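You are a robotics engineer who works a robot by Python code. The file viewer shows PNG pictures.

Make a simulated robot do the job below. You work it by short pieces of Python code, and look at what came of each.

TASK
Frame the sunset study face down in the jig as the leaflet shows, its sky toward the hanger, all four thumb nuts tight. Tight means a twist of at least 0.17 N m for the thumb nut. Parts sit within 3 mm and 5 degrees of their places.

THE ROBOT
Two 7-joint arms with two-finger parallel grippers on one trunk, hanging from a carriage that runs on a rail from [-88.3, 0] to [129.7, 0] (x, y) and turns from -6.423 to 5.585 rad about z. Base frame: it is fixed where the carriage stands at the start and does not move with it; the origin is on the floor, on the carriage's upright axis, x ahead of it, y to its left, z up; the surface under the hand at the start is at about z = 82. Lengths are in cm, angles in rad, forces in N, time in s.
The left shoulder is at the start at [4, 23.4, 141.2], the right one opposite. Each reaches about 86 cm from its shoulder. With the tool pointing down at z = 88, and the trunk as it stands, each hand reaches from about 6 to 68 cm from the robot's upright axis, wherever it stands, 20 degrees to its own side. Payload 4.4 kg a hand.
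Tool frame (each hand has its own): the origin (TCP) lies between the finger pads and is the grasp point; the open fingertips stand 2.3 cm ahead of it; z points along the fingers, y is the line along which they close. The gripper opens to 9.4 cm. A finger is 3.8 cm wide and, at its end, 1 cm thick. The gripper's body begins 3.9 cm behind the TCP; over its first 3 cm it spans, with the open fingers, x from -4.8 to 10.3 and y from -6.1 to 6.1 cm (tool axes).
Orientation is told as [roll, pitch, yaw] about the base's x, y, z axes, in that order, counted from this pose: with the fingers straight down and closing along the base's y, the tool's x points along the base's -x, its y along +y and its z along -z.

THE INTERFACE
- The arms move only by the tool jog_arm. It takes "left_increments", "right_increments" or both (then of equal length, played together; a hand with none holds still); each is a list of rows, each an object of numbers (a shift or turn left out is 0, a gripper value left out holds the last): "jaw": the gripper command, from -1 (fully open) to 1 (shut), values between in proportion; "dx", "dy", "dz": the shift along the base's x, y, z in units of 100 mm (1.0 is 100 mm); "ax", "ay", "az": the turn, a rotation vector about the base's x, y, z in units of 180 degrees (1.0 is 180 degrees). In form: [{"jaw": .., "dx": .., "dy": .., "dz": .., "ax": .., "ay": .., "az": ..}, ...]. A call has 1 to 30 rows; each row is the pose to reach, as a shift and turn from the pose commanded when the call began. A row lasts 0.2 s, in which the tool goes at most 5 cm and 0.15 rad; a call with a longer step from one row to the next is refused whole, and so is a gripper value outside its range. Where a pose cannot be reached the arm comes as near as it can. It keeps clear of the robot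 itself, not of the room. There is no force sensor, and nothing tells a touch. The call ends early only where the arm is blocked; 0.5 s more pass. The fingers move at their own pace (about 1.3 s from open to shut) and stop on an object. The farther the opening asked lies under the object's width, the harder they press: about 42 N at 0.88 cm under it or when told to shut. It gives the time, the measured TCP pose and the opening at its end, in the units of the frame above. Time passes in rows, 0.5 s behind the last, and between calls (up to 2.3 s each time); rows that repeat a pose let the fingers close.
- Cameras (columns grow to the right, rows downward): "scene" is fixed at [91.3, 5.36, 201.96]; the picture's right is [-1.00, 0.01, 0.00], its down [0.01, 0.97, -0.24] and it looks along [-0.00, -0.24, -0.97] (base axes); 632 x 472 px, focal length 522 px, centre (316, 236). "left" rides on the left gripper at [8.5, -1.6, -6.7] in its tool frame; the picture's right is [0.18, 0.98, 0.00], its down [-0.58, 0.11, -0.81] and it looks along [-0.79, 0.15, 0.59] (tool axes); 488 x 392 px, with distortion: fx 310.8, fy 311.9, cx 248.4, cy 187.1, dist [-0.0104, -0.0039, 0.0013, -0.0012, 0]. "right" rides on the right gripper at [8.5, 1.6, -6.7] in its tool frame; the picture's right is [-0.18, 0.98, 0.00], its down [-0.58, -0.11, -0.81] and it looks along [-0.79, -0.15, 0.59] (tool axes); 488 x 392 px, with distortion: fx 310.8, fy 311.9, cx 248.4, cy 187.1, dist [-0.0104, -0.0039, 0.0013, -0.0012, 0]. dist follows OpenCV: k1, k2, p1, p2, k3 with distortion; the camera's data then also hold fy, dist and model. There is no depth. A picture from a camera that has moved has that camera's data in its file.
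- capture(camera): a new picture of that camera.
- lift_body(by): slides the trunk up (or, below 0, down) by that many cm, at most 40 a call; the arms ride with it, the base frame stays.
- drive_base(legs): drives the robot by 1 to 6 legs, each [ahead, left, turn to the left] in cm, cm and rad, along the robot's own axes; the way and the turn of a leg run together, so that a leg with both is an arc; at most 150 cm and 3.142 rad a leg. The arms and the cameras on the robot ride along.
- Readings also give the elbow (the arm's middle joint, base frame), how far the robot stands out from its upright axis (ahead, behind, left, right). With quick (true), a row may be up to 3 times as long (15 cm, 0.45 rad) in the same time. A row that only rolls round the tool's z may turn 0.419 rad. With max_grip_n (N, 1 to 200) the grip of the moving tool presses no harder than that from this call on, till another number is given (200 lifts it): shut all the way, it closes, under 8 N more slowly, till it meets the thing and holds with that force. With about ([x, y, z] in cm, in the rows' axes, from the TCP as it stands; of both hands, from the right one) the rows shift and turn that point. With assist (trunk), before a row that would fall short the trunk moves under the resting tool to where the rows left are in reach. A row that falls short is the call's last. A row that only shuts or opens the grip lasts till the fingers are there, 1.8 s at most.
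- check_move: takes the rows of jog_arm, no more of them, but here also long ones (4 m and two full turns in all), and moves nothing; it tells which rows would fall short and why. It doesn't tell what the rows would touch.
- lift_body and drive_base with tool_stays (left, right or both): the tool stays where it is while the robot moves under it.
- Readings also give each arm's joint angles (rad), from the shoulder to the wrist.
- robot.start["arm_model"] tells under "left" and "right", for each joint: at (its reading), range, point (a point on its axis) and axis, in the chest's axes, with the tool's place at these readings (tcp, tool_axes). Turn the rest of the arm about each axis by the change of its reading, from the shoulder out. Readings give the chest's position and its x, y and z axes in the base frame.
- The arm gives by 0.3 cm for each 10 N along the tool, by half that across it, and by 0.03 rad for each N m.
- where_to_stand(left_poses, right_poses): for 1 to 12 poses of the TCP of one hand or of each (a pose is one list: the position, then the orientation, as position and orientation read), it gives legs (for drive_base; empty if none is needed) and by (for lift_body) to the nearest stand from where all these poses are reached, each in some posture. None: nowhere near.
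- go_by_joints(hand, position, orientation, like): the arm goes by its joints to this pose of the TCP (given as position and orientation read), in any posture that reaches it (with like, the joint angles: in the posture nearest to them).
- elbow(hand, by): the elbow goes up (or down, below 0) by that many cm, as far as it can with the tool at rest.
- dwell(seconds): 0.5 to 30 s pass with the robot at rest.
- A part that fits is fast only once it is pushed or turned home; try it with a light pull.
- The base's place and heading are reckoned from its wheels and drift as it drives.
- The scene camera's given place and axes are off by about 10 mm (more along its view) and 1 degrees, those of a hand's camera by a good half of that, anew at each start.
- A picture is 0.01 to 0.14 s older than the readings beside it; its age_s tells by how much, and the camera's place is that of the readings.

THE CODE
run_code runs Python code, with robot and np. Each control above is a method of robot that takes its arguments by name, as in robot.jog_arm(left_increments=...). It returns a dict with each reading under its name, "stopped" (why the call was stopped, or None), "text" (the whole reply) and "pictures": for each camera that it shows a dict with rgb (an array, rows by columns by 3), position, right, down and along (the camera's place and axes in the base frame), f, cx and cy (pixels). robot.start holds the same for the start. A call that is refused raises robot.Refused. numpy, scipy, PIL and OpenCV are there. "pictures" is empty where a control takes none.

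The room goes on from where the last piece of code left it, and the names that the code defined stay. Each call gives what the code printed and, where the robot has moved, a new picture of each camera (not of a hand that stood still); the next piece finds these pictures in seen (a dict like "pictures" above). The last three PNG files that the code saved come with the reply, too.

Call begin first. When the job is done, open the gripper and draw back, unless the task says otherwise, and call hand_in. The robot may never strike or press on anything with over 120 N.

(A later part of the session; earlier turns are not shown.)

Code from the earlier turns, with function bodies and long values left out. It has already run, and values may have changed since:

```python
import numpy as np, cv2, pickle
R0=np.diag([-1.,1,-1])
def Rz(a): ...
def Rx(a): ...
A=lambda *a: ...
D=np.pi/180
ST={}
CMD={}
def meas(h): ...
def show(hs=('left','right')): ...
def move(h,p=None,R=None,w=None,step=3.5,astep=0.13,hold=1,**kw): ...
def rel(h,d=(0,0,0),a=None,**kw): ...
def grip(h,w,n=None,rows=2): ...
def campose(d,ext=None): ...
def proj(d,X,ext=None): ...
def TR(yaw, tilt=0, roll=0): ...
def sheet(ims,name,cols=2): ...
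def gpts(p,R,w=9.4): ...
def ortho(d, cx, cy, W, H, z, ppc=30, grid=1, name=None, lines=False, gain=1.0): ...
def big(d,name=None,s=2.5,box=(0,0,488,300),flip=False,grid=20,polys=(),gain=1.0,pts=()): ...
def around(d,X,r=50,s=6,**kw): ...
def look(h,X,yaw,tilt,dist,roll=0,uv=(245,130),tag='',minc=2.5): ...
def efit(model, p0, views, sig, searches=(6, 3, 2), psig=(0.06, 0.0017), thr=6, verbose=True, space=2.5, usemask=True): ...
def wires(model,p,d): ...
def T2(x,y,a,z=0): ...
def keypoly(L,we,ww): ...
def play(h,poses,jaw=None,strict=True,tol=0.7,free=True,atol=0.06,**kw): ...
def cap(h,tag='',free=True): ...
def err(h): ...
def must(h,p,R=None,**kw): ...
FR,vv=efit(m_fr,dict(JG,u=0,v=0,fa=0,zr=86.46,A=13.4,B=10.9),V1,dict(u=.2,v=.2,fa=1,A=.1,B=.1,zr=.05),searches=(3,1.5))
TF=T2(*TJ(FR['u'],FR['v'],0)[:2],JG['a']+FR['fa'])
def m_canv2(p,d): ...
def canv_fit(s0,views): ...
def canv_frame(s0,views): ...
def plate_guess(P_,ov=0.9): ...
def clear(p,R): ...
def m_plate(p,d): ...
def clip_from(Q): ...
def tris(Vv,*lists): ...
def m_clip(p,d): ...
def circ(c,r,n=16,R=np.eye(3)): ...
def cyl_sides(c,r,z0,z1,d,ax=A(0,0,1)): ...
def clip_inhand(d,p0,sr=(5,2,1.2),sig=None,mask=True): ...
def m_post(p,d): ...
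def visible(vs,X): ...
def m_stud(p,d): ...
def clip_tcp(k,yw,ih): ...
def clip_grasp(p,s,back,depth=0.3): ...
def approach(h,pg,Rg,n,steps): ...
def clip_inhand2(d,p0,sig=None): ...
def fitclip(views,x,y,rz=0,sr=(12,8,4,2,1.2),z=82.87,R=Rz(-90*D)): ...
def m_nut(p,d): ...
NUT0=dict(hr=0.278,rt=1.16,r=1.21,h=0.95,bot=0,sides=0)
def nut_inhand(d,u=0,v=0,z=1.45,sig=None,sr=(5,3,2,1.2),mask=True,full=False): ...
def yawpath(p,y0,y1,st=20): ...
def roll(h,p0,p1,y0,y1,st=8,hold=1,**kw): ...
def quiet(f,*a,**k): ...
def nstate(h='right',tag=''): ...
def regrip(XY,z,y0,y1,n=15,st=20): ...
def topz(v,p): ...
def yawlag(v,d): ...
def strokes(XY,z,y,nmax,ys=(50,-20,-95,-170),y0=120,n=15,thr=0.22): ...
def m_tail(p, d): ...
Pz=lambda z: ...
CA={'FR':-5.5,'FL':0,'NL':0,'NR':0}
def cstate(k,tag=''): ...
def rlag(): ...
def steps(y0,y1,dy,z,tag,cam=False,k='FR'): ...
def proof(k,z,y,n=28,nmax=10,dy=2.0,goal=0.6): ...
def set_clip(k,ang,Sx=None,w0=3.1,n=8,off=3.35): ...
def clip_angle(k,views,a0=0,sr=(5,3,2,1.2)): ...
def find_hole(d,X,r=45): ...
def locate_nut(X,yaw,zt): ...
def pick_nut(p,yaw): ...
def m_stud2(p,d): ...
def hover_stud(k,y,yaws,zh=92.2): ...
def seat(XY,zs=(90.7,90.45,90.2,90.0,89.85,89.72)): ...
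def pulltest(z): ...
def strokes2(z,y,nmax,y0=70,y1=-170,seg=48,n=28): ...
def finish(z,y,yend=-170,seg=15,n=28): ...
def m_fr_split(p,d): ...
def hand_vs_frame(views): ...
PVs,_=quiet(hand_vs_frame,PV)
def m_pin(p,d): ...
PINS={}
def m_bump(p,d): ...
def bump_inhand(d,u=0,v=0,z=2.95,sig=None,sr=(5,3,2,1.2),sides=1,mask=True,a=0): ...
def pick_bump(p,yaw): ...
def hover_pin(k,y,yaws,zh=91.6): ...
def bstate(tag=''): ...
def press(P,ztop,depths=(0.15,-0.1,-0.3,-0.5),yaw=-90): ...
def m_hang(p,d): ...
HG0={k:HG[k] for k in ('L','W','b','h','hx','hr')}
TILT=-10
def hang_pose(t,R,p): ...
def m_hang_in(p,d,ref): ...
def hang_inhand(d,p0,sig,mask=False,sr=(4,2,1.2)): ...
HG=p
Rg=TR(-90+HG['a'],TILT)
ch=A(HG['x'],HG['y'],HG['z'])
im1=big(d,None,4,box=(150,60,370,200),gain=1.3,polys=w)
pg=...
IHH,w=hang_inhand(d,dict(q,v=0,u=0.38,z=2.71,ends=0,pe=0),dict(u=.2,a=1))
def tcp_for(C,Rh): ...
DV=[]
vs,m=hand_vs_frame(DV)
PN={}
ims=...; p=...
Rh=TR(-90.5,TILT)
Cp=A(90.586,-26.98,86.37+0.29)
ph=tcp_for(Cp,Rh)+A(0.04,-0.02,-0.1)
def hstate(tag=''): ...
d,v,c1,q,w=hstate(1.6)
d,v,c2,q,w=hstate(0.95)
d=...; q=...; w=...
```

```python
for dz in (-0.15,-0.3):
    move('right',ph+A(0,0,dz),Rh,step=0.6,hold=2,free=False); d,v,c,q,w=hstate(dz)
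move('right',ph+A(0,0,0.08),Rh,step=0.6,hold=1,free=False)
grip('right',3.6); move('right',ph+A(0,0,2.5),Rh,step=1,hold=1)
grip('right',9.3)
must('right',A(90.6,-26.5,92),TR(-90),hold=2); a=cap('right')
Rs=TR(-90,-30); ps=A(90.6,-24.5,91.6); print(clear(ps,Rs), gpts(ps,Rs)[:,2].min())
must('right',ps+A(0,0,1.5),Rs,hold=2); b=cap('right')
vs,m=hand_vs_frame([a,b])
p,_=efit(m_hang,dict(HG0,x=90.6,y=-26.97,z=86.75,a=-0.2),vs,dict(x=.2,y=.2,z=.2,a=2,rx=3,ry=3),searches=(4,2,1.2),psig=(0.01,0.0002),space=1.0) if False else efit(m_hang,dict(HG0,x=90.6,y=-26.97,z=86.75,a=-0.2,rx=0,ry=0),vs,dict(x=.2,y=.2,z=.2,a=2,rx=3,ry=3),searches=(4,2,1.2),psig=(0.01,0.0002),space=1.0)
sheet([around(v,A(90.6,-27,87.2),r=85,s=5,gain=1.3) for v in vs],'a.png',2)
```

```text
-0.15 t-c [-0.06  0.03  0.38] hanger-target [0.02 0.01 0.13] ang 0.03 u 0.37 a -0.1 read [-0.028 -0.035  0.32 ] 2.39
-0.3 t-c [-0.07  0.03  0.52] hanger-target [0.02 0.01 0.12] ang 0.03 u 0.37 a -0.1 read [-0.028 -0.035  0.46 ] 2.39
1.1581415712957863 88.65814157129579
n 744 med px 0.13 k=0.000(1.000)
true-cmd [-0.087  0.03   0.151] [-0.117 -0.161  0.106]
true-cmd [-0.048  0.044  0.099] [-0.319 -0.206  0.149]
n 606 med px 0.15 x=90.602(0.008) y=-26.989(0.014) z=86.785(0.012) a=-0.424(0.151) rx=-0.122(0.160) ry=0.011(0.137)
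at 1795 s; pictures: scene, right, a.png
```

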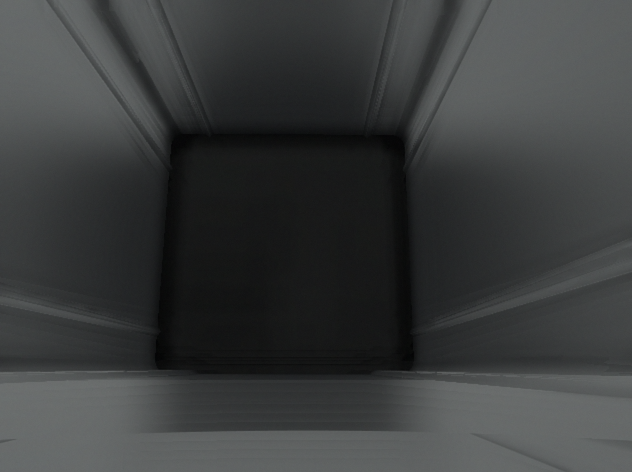

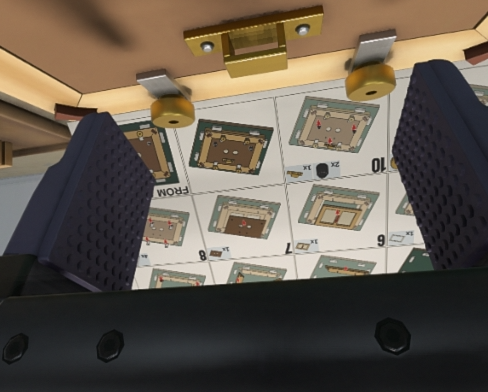

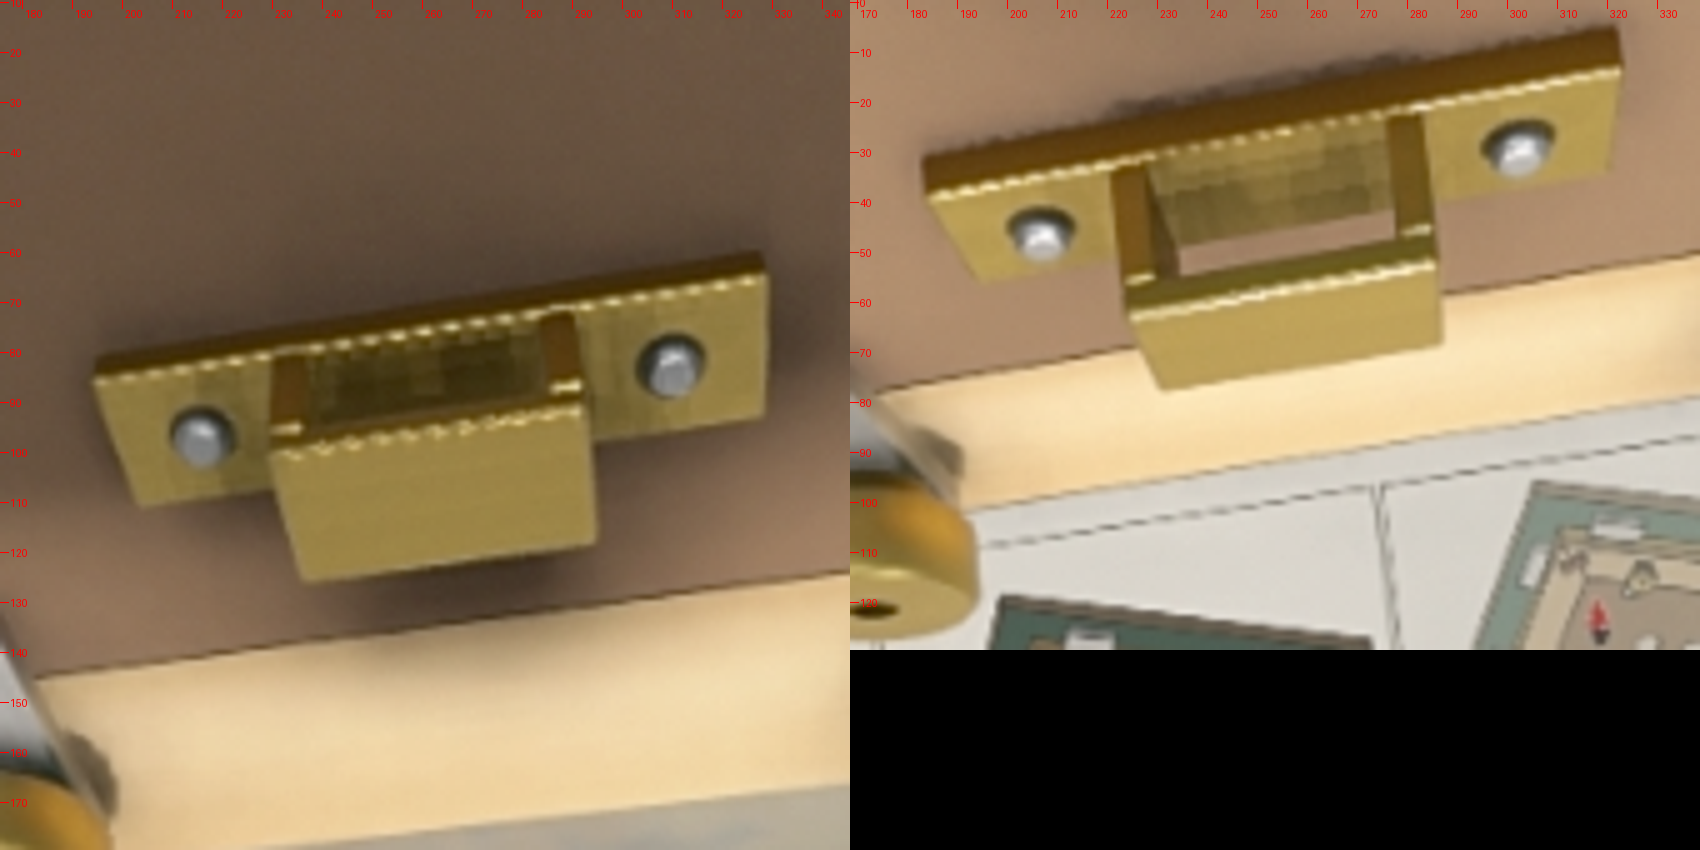

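```python
must('right',A(90.6,-26.5,94),TR(-90)); grip('right',0,n=15)
print('hanger top'); press(A(90.65,-27.0),88.07,depths=(0.15,-0.1,-0.3,-0.6))
rel('right',(0,0,1))
for P in [(85.3,-22.3),(96.3,-22.3)]:
    must('right',A(P[0],P[1],92),TR(-90)); print('backing',P); press(A(*P),86.4,depths=(0.15,-0.1,-0.2)); rel('right',(0,0,2))
```

```text
hanger top
0.15 tip z 88.28 t-c [-0.11  0.    0.14] read [-0.17 -0.07  0.11]
-0.1 tip z 88.15 t-c [-0.11 -0.07  0.26] read [-0.11 -0.15  0.18]
-0.3 tip z 88.14 t-c [-0.11 -0.07  0.45] read [-0.11 -0.15  0.37]
-0.6 tip z 88.10 t-c [-0.13 -0.09  0.71] read [-0.1  -0.16  0.65]
backing (85.3, -22.3)
0.15 tip z 86.66 t-c [-0.06  0.17  0.19] read [-0.14  0.09  0.05]
-0.1 tip z 86.44 t-c [-0.08  0.1   0.22] read [-0.14 -0.06  0.19]
-0.2 tip z 86.43 t-c [-0.08  0.08  0.31] read [-0.13 -0.06  0.29]
backing (96.3, -22.3)
0.15 tip z 86.55 t-c [-0.15 -0.03  0.08] read [-0.06 -0.09  0.13]
-0.1 tip z 86.39 t-c [-0.12 -0.12  0.17] read [ 0.13 -0.19  0.13]
-0.2 tip z 86.34 t-c [-0.12 -0.11  0.22] read [-0.01 -0.1   0.21]
at 1821 s; pictures: scene, right
```

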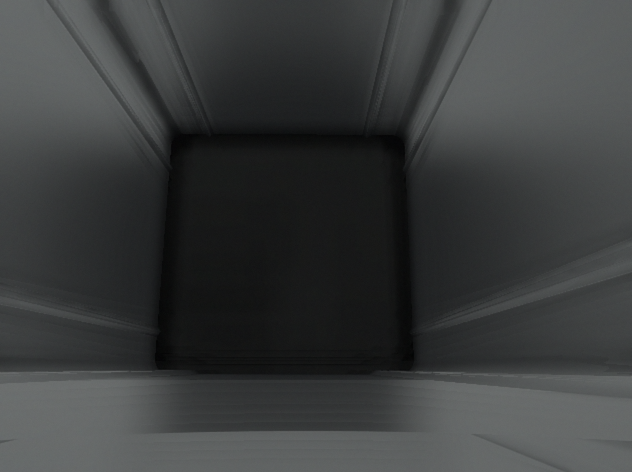

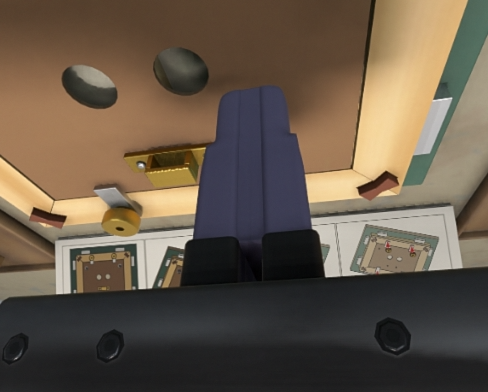

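```python
grip('right',2.6)
Ph=A(90.68,-26.97,89.35); Ra=TR(-0.4)
cur=CMD['right'][0]; roll('right',cur,Ph+A(0,0,3.5),-90,-0.4,hold=1)
move('right',Ph+A(0,0,1),step=1,hold=0); move('right',Ph,step=0.6,hold=2)
grip('right',0,n=12); print(ST['right_grip_width']); ims=[]
for dz in (0,0.1,0.2,0.3,0.0,-0.3):
    move('right',Ph+A(0,0,dz),step=0.5,hold=2,free=False)
    d=cap('right',free=False); vs,_=quiet(hand_vs_frame,[d]); print(dz,'z %.2f'%vs[0]['t'][2],'t-c',np.round(vs[0]['t']-d['cmd'][0],2),'read',err('right')[0],np.round(meas('right')[0][2],2))
    if dz in (0,0.3,-0.3): ims.append(big(d,None,5,box=(200,30,320,150),gain=1.5))
move('right',Ph,step=0.5,hold=1,free=False); grip('right',2.6); move('right',Ph+A(0,0,3.5),step=1,hold=0)
sheet(ims,'a.png',2)
```

```text
1.36
0 z 89.50 t-c [-0.23  0.01  0.15] read [-0.12 -0.01  0.17] 89.52
0.1 z 89.52 t-c [-0.27  0.01  0.07] read [-0.13 -0.01  0.09] 89.54
0.2 z 89.63 t-c [-0.35  0.09  0.08] read [-0.06 -0.03  0.04] 89.59
0.3 z 89.68 t-c [-0.35  0.15  0.03] read [-0.06 -0.03 -0.02] 89.63
0.0 z 89.50 t-c [-0.22 -0.    0.15] read [-0.01 -0.16  0.15] 89.5
-0.3 z 89.47 t-c [-0.2  -0.01  0.42] read [-0.01 -0.17  0.43] 89.48
at 1836 s; pictures: scene, right, a.png
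```

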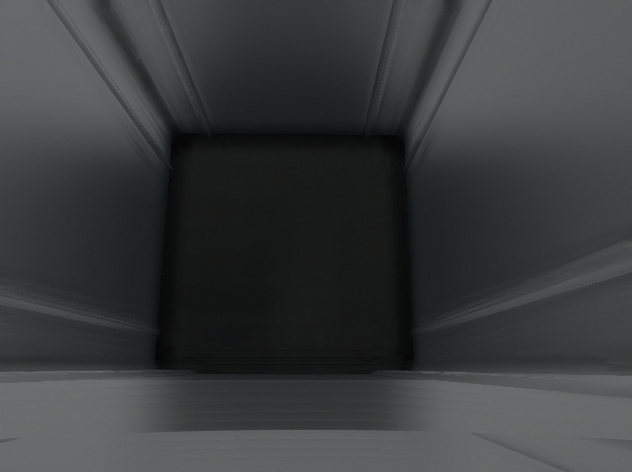

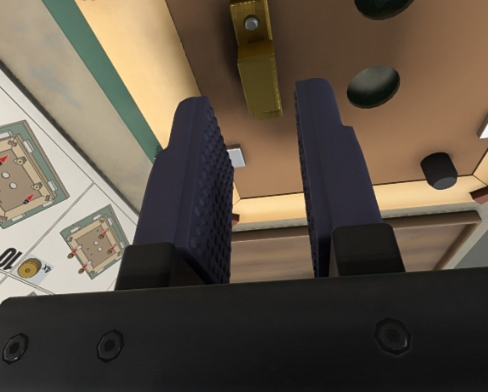

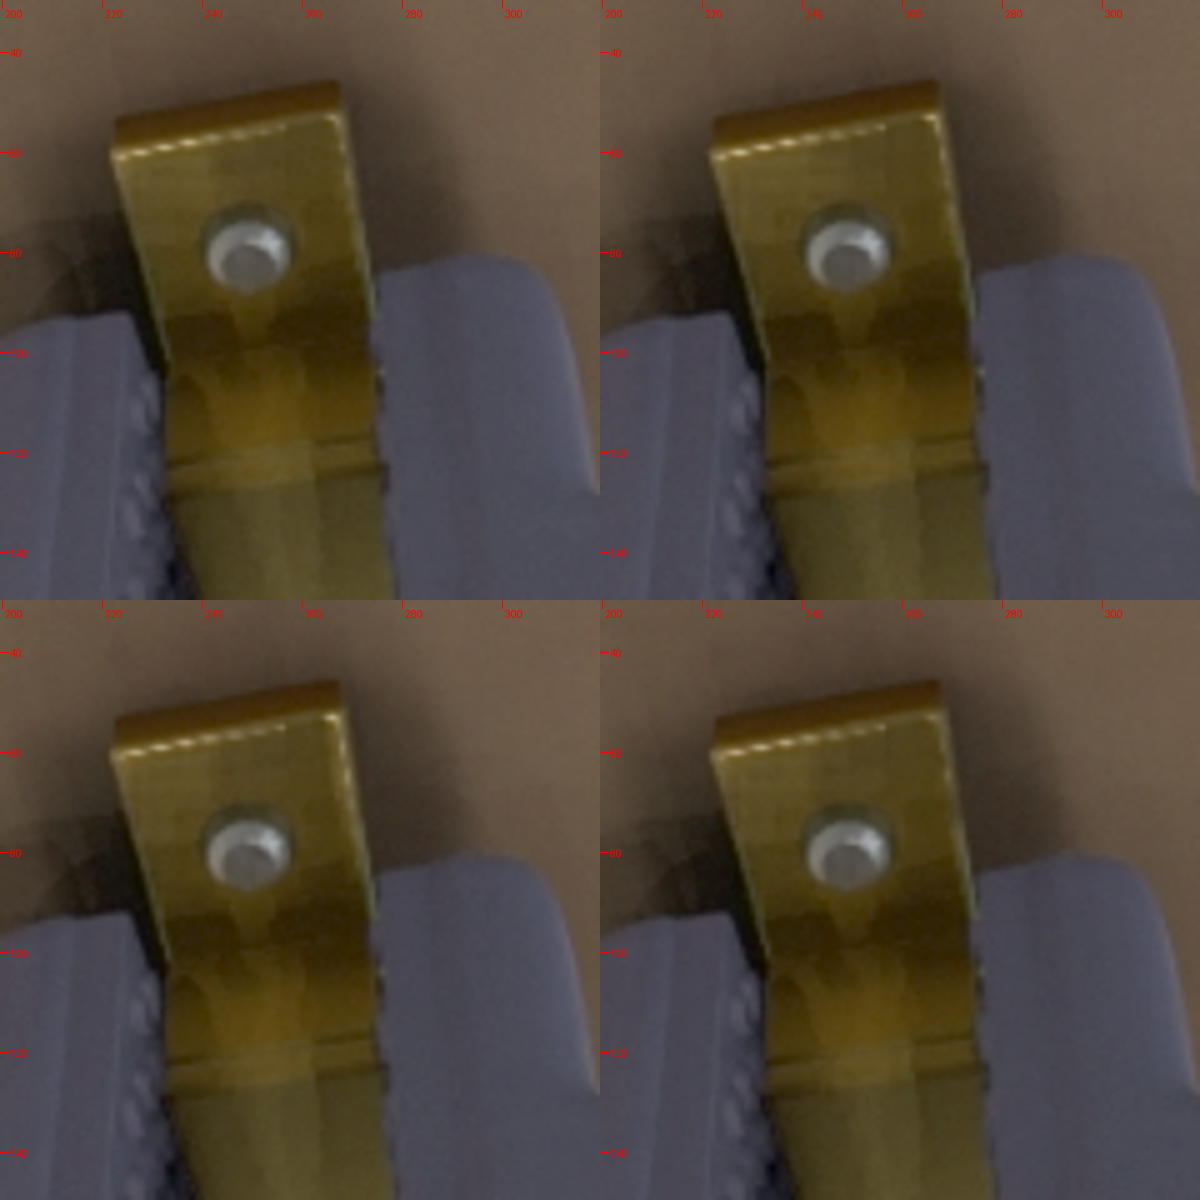

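```python
grip('right',9.3)
FV=[]; y=-0.4
rel('right',(0,0,2))
for P,y1 in [(A(85.1,-14.5,94),70),(A(96,-14.5,94),70),(A(96,-30,94),0),(A(96,-30,94),-90),(A(85,-30,94),-90),(A(85,-22,95),-170)]:
    cur=CMD['right'][0]
    n=int(max(abs(y1-y)/8,np.linalg.norm(P-cur)/3,1))+1
    ps=[(cur+(P-cur)*i/n,TR(y+(y1-y)*i/n)) for i in range(1,n+1)]
    play('right',ps+[ps[-1]]*2); y=y1; FV.append(cap('right'))
cur=CMD['right'][0]; roll('right',cur,A(88,-22,99),y,-90,hold=0)
must('right',A(91.5,-24,104),TR(-90,28),hold=2); FV.append(cap('right'))
FR3,vs=efit(m_fr_split,dict(FR),FV,dict(u=.2,v=.2,fa=.5,zr=.05),searches=(4,2,1.2),psig=(0.08,0.0017),space=1.5)
for k,ix in dict(NR=[0],NL=[1],FL=[3],FR=[4]).items():
    pc=clip_angle(k,[vs[i] for i in ix],0); print(k,'clip angle vs frame %.1f'%(pc['a']-0.15-(FR3['a']+FR3['fa'])))
big(vs[-1],'a.png',2.5); sheet([big(v,None,1.5) for v in vs[:6]],'b.png',2)
```

```text
n 3371 med px 0.13 u=0.017(0.005) v=-0.029(0.004) fa=-0.213(0.021) zr=86.437(0.005)
n 93 med px 0.31 x=85.171(0.021) y=-13.169(0.012) a=0.521(0.528)
NR clip angle vs frame 0.7
n 95 med px 0.34 x=96.127(0.021) y=-13.297(0.012) a=-0.413(0.522)
NL clip angle vs frame -0.3
n 87 med px 0.12 x=96.023(0.022) y=-31.657(0.013) a=0.223(0.535)
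FL clip angle vs frame 0.4
n 88 med px 0.18 x=85.162(0.022) y=-31.576(0.013) a=-0.597(0.538)
FR clip angle vs frame -0.4
at 1855 s; pictures: scene, right, a.png, b.png
```

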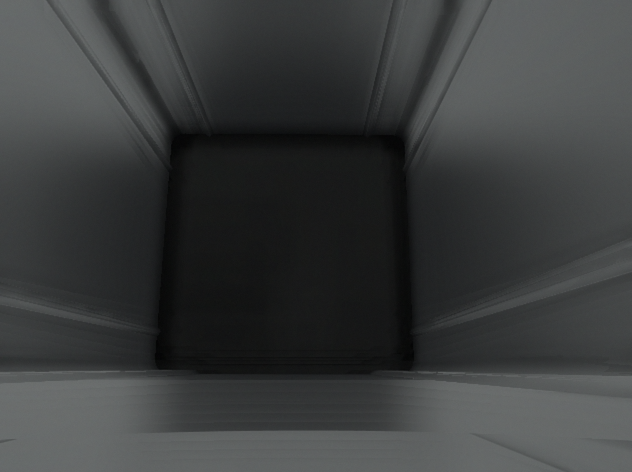

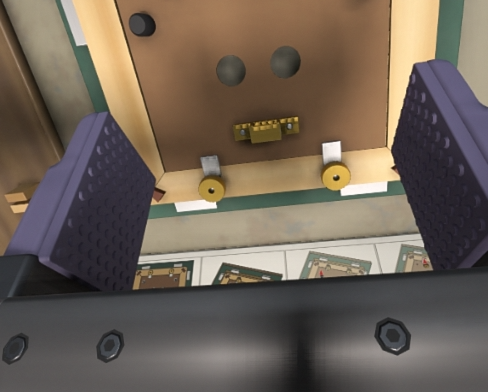

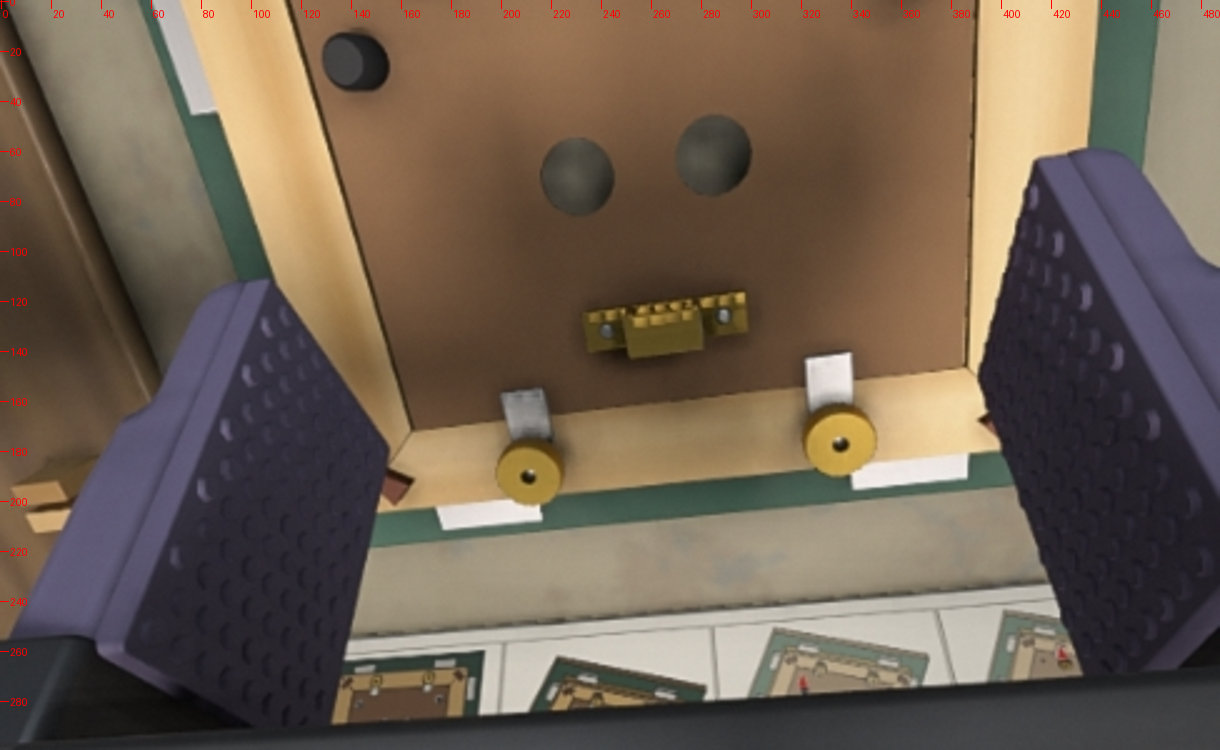

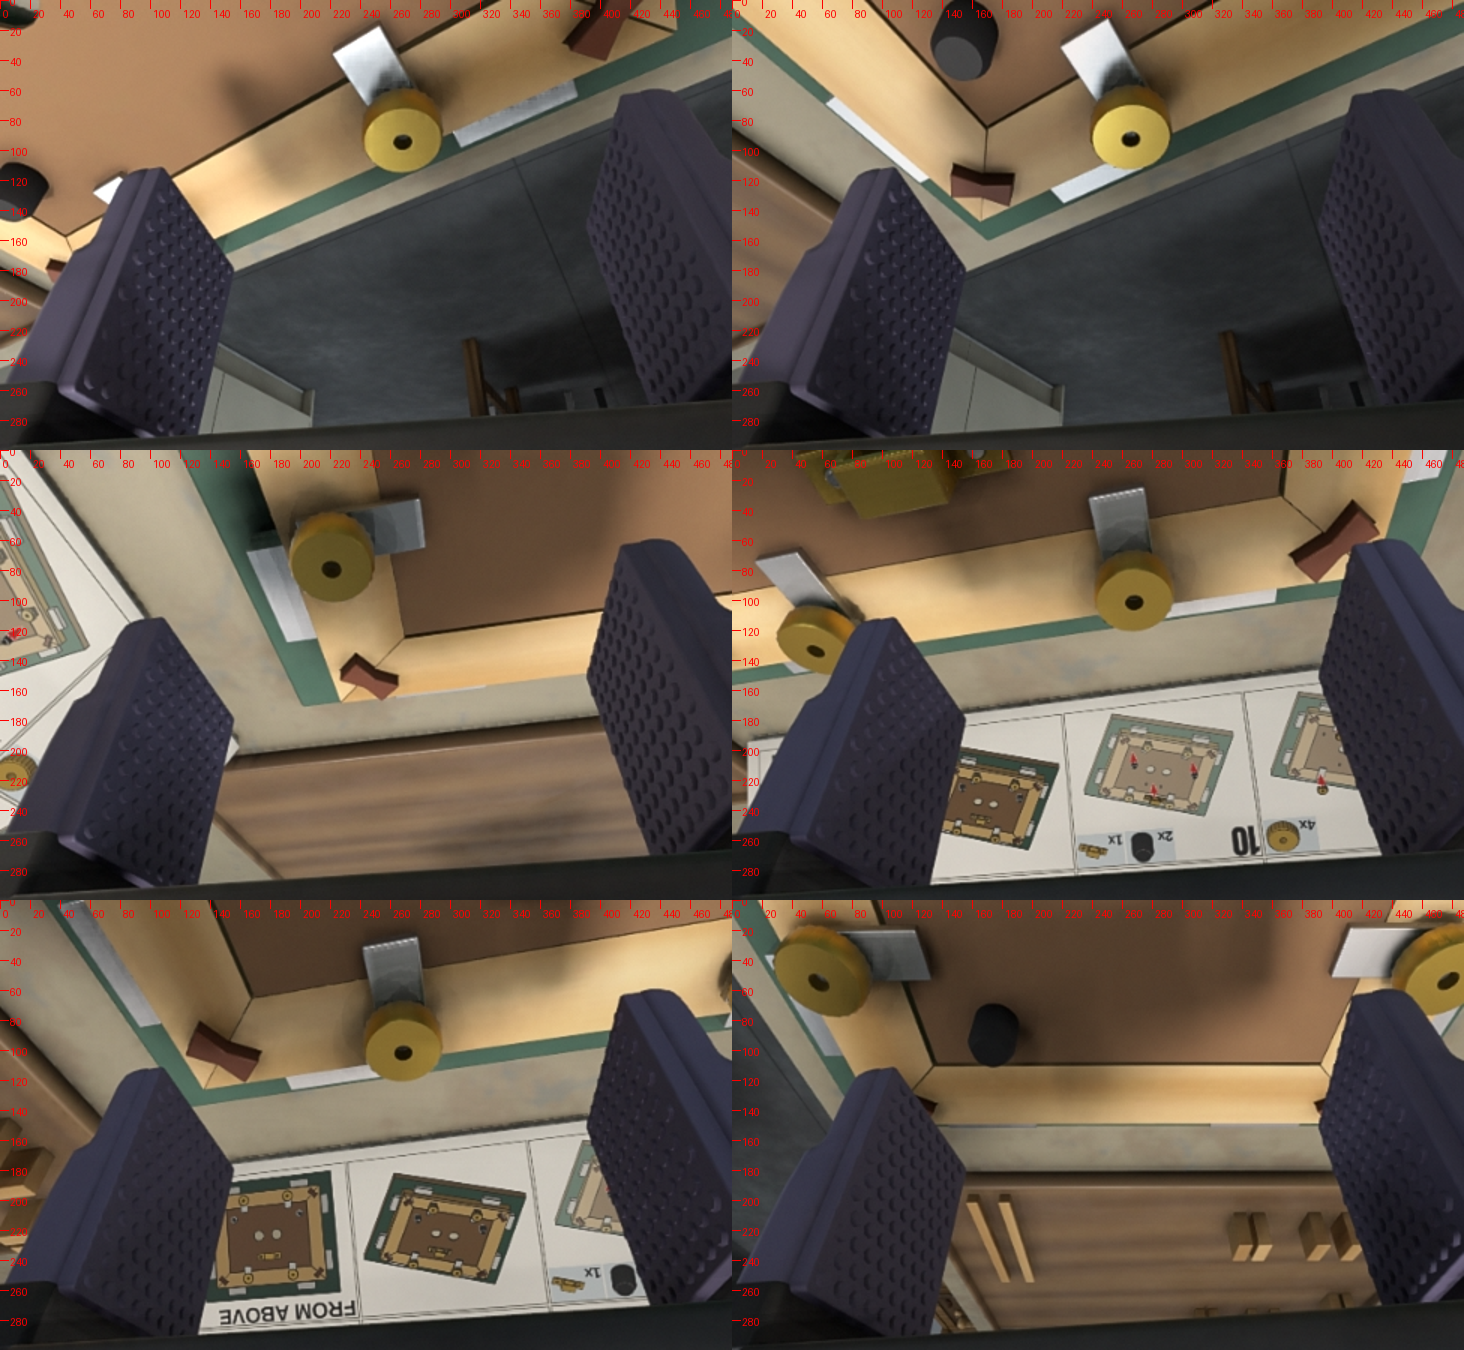

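```python
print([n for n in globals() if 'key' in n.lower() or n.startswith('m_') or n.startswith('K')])
must('right',A(72,-28,102),TR(-90,10))
o=look('left',A(90.65,-22.4,86.4),-180,18,36,uv=(245,135))
if o is not None:
    vo,_=hand_vs_frame([o]); big(o,'a.png',2.5); ortho(vo[0],90.65,-22.4,36,30,86.6,ppc=30,grid=5,name='b.png')
show()
```

```text
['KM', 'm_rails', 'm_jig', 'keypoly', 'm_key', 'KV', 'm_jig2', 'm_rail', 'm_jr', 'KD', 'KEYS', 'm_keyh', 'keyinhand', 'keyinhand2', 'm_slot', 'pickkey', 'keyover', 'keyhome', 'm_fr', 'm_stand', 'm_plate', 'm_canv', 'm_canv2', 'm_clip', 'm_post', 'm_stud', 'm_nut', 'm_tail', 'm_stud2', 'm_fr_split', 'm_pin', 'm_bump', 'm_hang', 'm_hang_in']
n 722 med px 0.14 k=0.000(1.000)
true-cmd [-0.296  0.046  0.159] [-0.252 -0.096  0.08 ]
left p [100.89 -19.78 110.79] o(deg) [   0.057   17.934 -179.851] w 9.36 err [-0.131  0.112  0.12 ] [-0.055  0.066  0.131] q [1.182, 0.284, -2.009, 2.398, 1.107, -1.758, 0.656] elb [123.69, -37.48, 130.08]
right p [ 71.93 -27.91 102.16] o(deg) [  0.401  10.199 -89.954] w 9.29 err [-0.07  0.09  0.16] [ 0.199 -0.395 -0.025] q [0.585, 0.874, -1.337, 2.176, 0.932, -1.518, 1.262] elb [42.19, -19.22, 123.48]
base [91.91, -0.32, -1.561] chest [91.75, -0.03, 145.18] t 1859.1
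at 1859 s; pictures: scene, right, left, a.png, b.png
```

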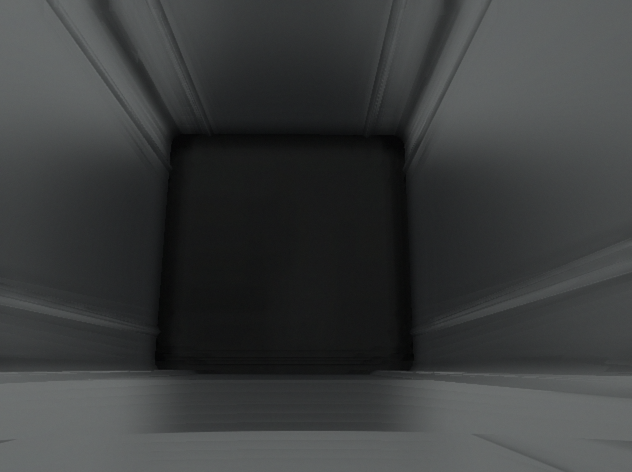

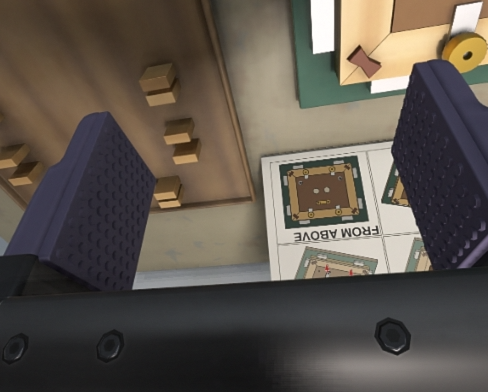

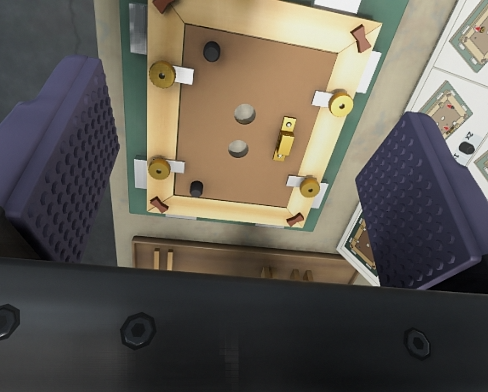

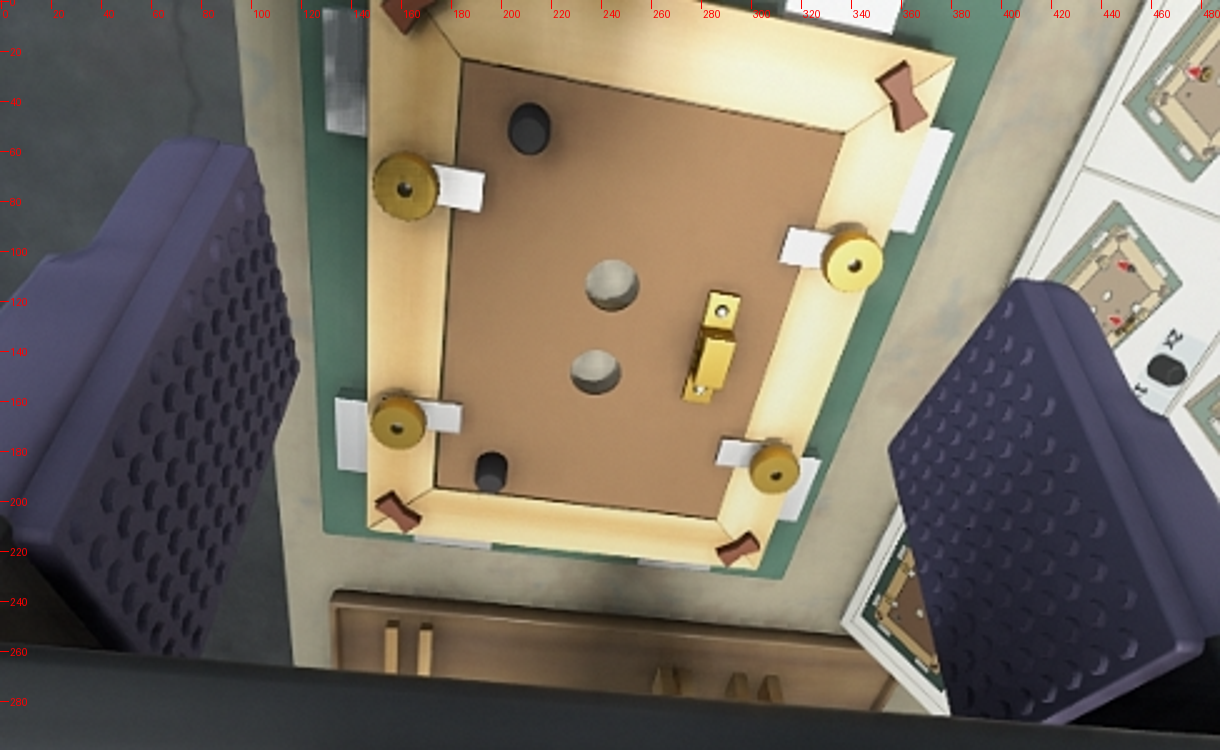

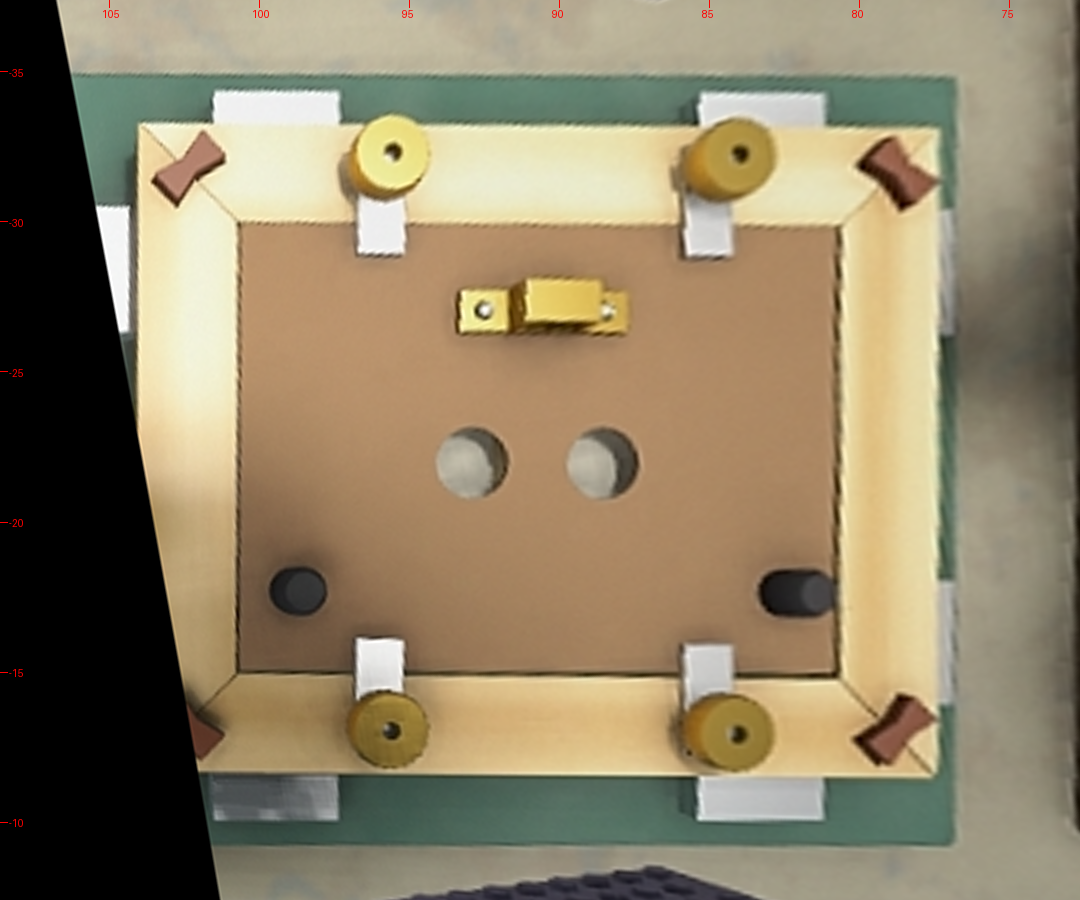

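```python
def m_keytop(p,d):
    T=T2(p['x'],p['y'],p['a'],p['z']); P=[T(q) for q in keypoly(2.18,1.16,0.67)]
    P=[np.array(q) for q in P]; out=[]
    for a,b in zip(P,P[1:]+P[:1]): out.append((a+(b-a)*.12,b-(b-a)*.12,None,True))
    return out
allv=list(vs)+list(vo)+list(PVs); ims=[]
for su,sv in [(1,1),(-1,1),(1,-1),(-1,-1)]:
    X=TF(su*11.78,sv*9.26,87.06); vv=[]
    for v in allv:
        uv=proj(v,X)[0]; dist=np.linalg.norm(campose(v)[0]-X)
        lim=(165<uv[0]<345 and 25<uv[1]<230) or (25<uv[0]<460 and 25<uv[1]<55) or (130<uv[0]<380 and 25<uv[1]<150)
        if lim and (X-campose(v)[0])@(v['R']@A(-0.79,0,0.59))>0 and dist<40: vv.append(v)
    p,_=efit(m_keytop,dict(x=X[0],y=X[1],z=87.06,a=-45*su*sv),vv,dict(x=.15,y=.15,z=.2,a=2),searches=(3,2,1.2),psig=(0.02,0.0003),space=1.0)
    print((su,sv),len(vv),'top above rail %.2f'%(p['z']-FR3['zr']))
    t=[around(v,X,r=35,s=4,polys=wires(m_keytop,p,v)) for v in vv[:3]]; ims+=t+[t[-1]]*(3-len(t))
sheet(ims,'a.png',6)
```

```text
n 166 med px 0.14 x=102.446(0.048) y=-13.213(0.027) z=86.989(0.051) a=-44.206(0.451)
(1, 1) 2 top above rail 0.55
n 101 med px 0.18 x=79.012(0.086) y=-13.124(0.034) z=87.083(0.081) a=44.736(0.639)
(-1, 1) 2 top above rail 0.65
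n 226 med px 0.11 x=102.343(0.019) y=-31.755(0.017) z=87.010(0.020) a=43.333(0.533)
(1, -1) 4 top above rail 0.57
n 149 med px 0.15 x=78.877(0.034) y=-31.571(0.027) z=87.042(0.036) a=-46.042(0.504)
(-1, -1) 2 top above rail 0.60
at 1859 s; pictures: a.png
```

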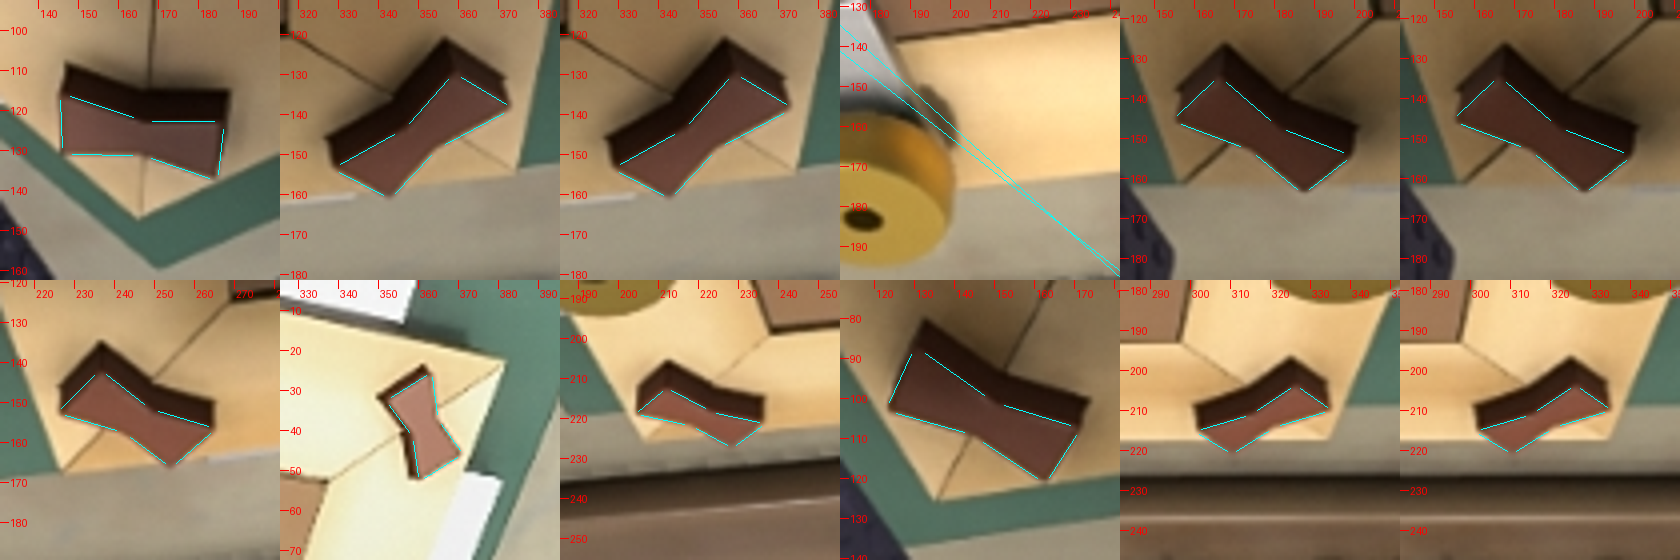

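```python
must('left',A(120,-26,104),TR(-160))
grip('right',3.6)
z=89.49
for k,xy_,yy in [('FR',A(85.2,-31.6),-85),('NL',A(96.26,-13.22),-85)]:
    XY=xy_
    must('right',Pz(95),TR(yy)); move('right',Pz(91.5),step=1.5,hold=2)
    d=cap('right'); v=quiet(hand_vs_frame,[d])[0][0]
    pn_,_=efit(m_nut,dict(NUT0,x=XY[0]-0.05,y=XY[1],z=88.17),[v],dict(x=.2,y=.2),searches=(5,3,2,1.2),psig=(0.005,0.0001),space=1.0)
    e=v['t']-d['cmd'][0]; XY=A(pn_['x']-e[0],pn_['y']-e[1]); print(k,XY)
    move('right',Pz(90.3),step=1,hold=0); move('right',Pz(z),step=0.6,hold=2)
    CA[k]=0; y,v,pc=proof(k,z,yy,nmax=7,goal=0.55)
    move('right',Pz(95),step=1.5,hold=0)
```

```text
n 98 med px 0.11 x=85.091(0.008) y=-31.615(0.009)
FR [ 85.146 -31.692]
w0 2.3 [(np.float64(0.66), 2.31)]
load lag 0.98/0.66 clip 0.1 (dx 0.02) nut u -0.04 v -0.01 w 2.31 t-c [-0.07  0.05  0.13] q7 1.253
open lag -0.05/0.03 clip 0.4 (dx 0.05) nut u -0.05 v -0.01 w 3.65 t-c [-0.07  0.06  0.14] q7 1.264
springback read 0.63 cam 1.03 q7 0.011
n 98 med px 0.18 x=96.190(0.008) y=-13.279(0.009)
NL [ 96.292 -13.336]
w0 2.33 [(np.float64(0.48), 2.33), (np.float64(0.65), 2.33)]
load lag 0.86/0.65 clip 0.4 (dx 0.01) nut u -0.07 v -0.01 w 2.33 t-c [-0.05 -0.05  0.08] q7 1.613
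open lag -0.02/-0.15 clip -0.0 (dx -0.00) nut u -0.08 v -0.00 w 3.64 t-c [-0.08 -0.05  0.09] q7 1.621
springback read 0.80 cam 0.88 q7 0.008
at 1883 s; pictures: scene, right, left
```

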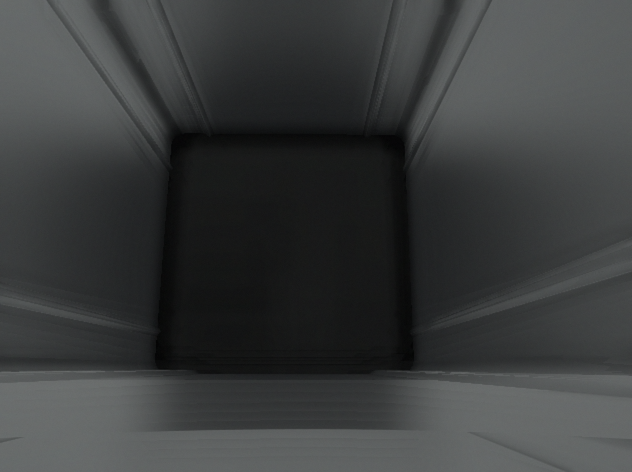

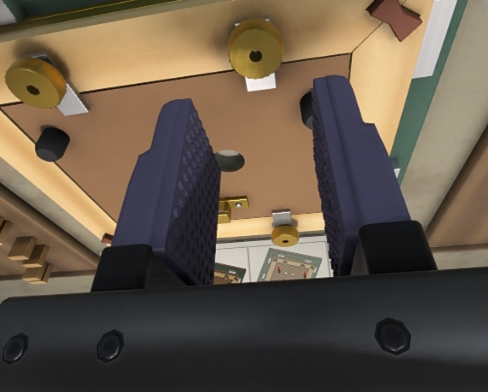

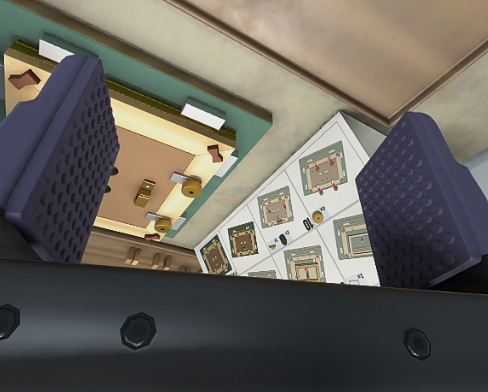

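```python
rel('right',(0,0,4)); grip('right',9.4,n=200)
must('right',A(78,-22,101),TR(-60))
must('right',A(66,-24,104),TR(-5,5),hold=2)
robot.dwell(seconds=3)
d=cap('right'); big(d,'a.png',2.5); show()
```

```text
left p [120.04 -26.08 104.06] o(deg) [   0.057   -0.172 -160.199] w 9.36 err [ 0.04 -0.08  0.06] [-0.112  0.142 -0.199] q [1.23, 1.101, -2.162, 2.33, 0.766, -1.093, 0.251] elb [147.86, -21.2, 136.96]
right p [ 65.82 -24.04 104.07] o(deg) [ 0.057  5.099 -5.099] w 9.35 err [-0.18 -0.04  0.07] [ 0.066  0.094 -0.104] q [0.909, 1.072, -1.84, 2.382, 0.703, -1.367, 0.017] elb [37.04, -19.9, 131.99]
base [91.91, -0.32, -1.561] chest [91.77, -0.09, 145.09] t 1889.4
at 1892 s; pictures: scene, right, a.png
```

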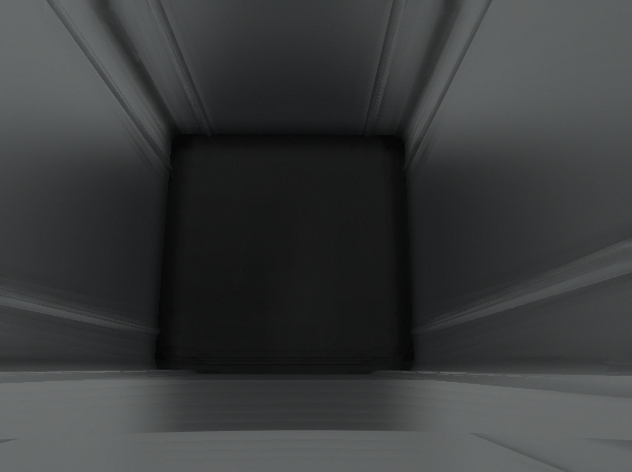

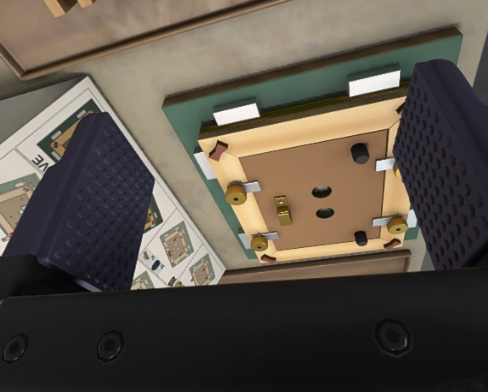

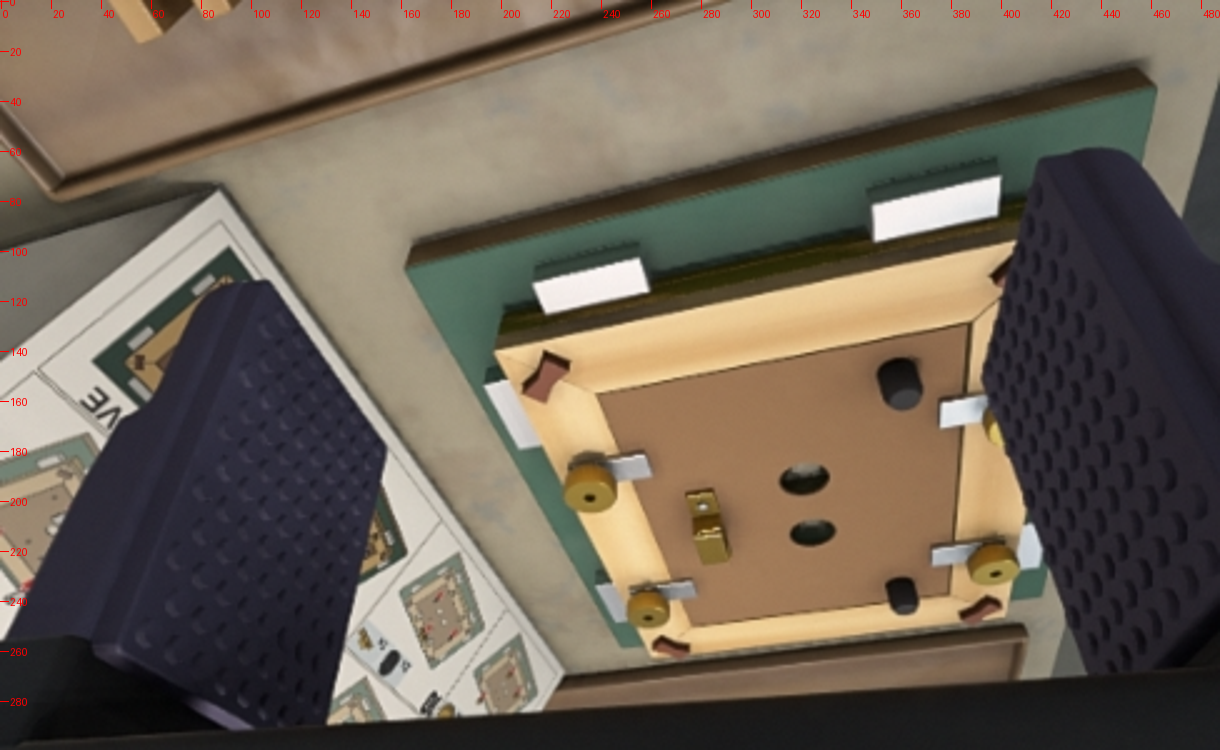

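Request:
hand_in()

```text
Handed in.
```

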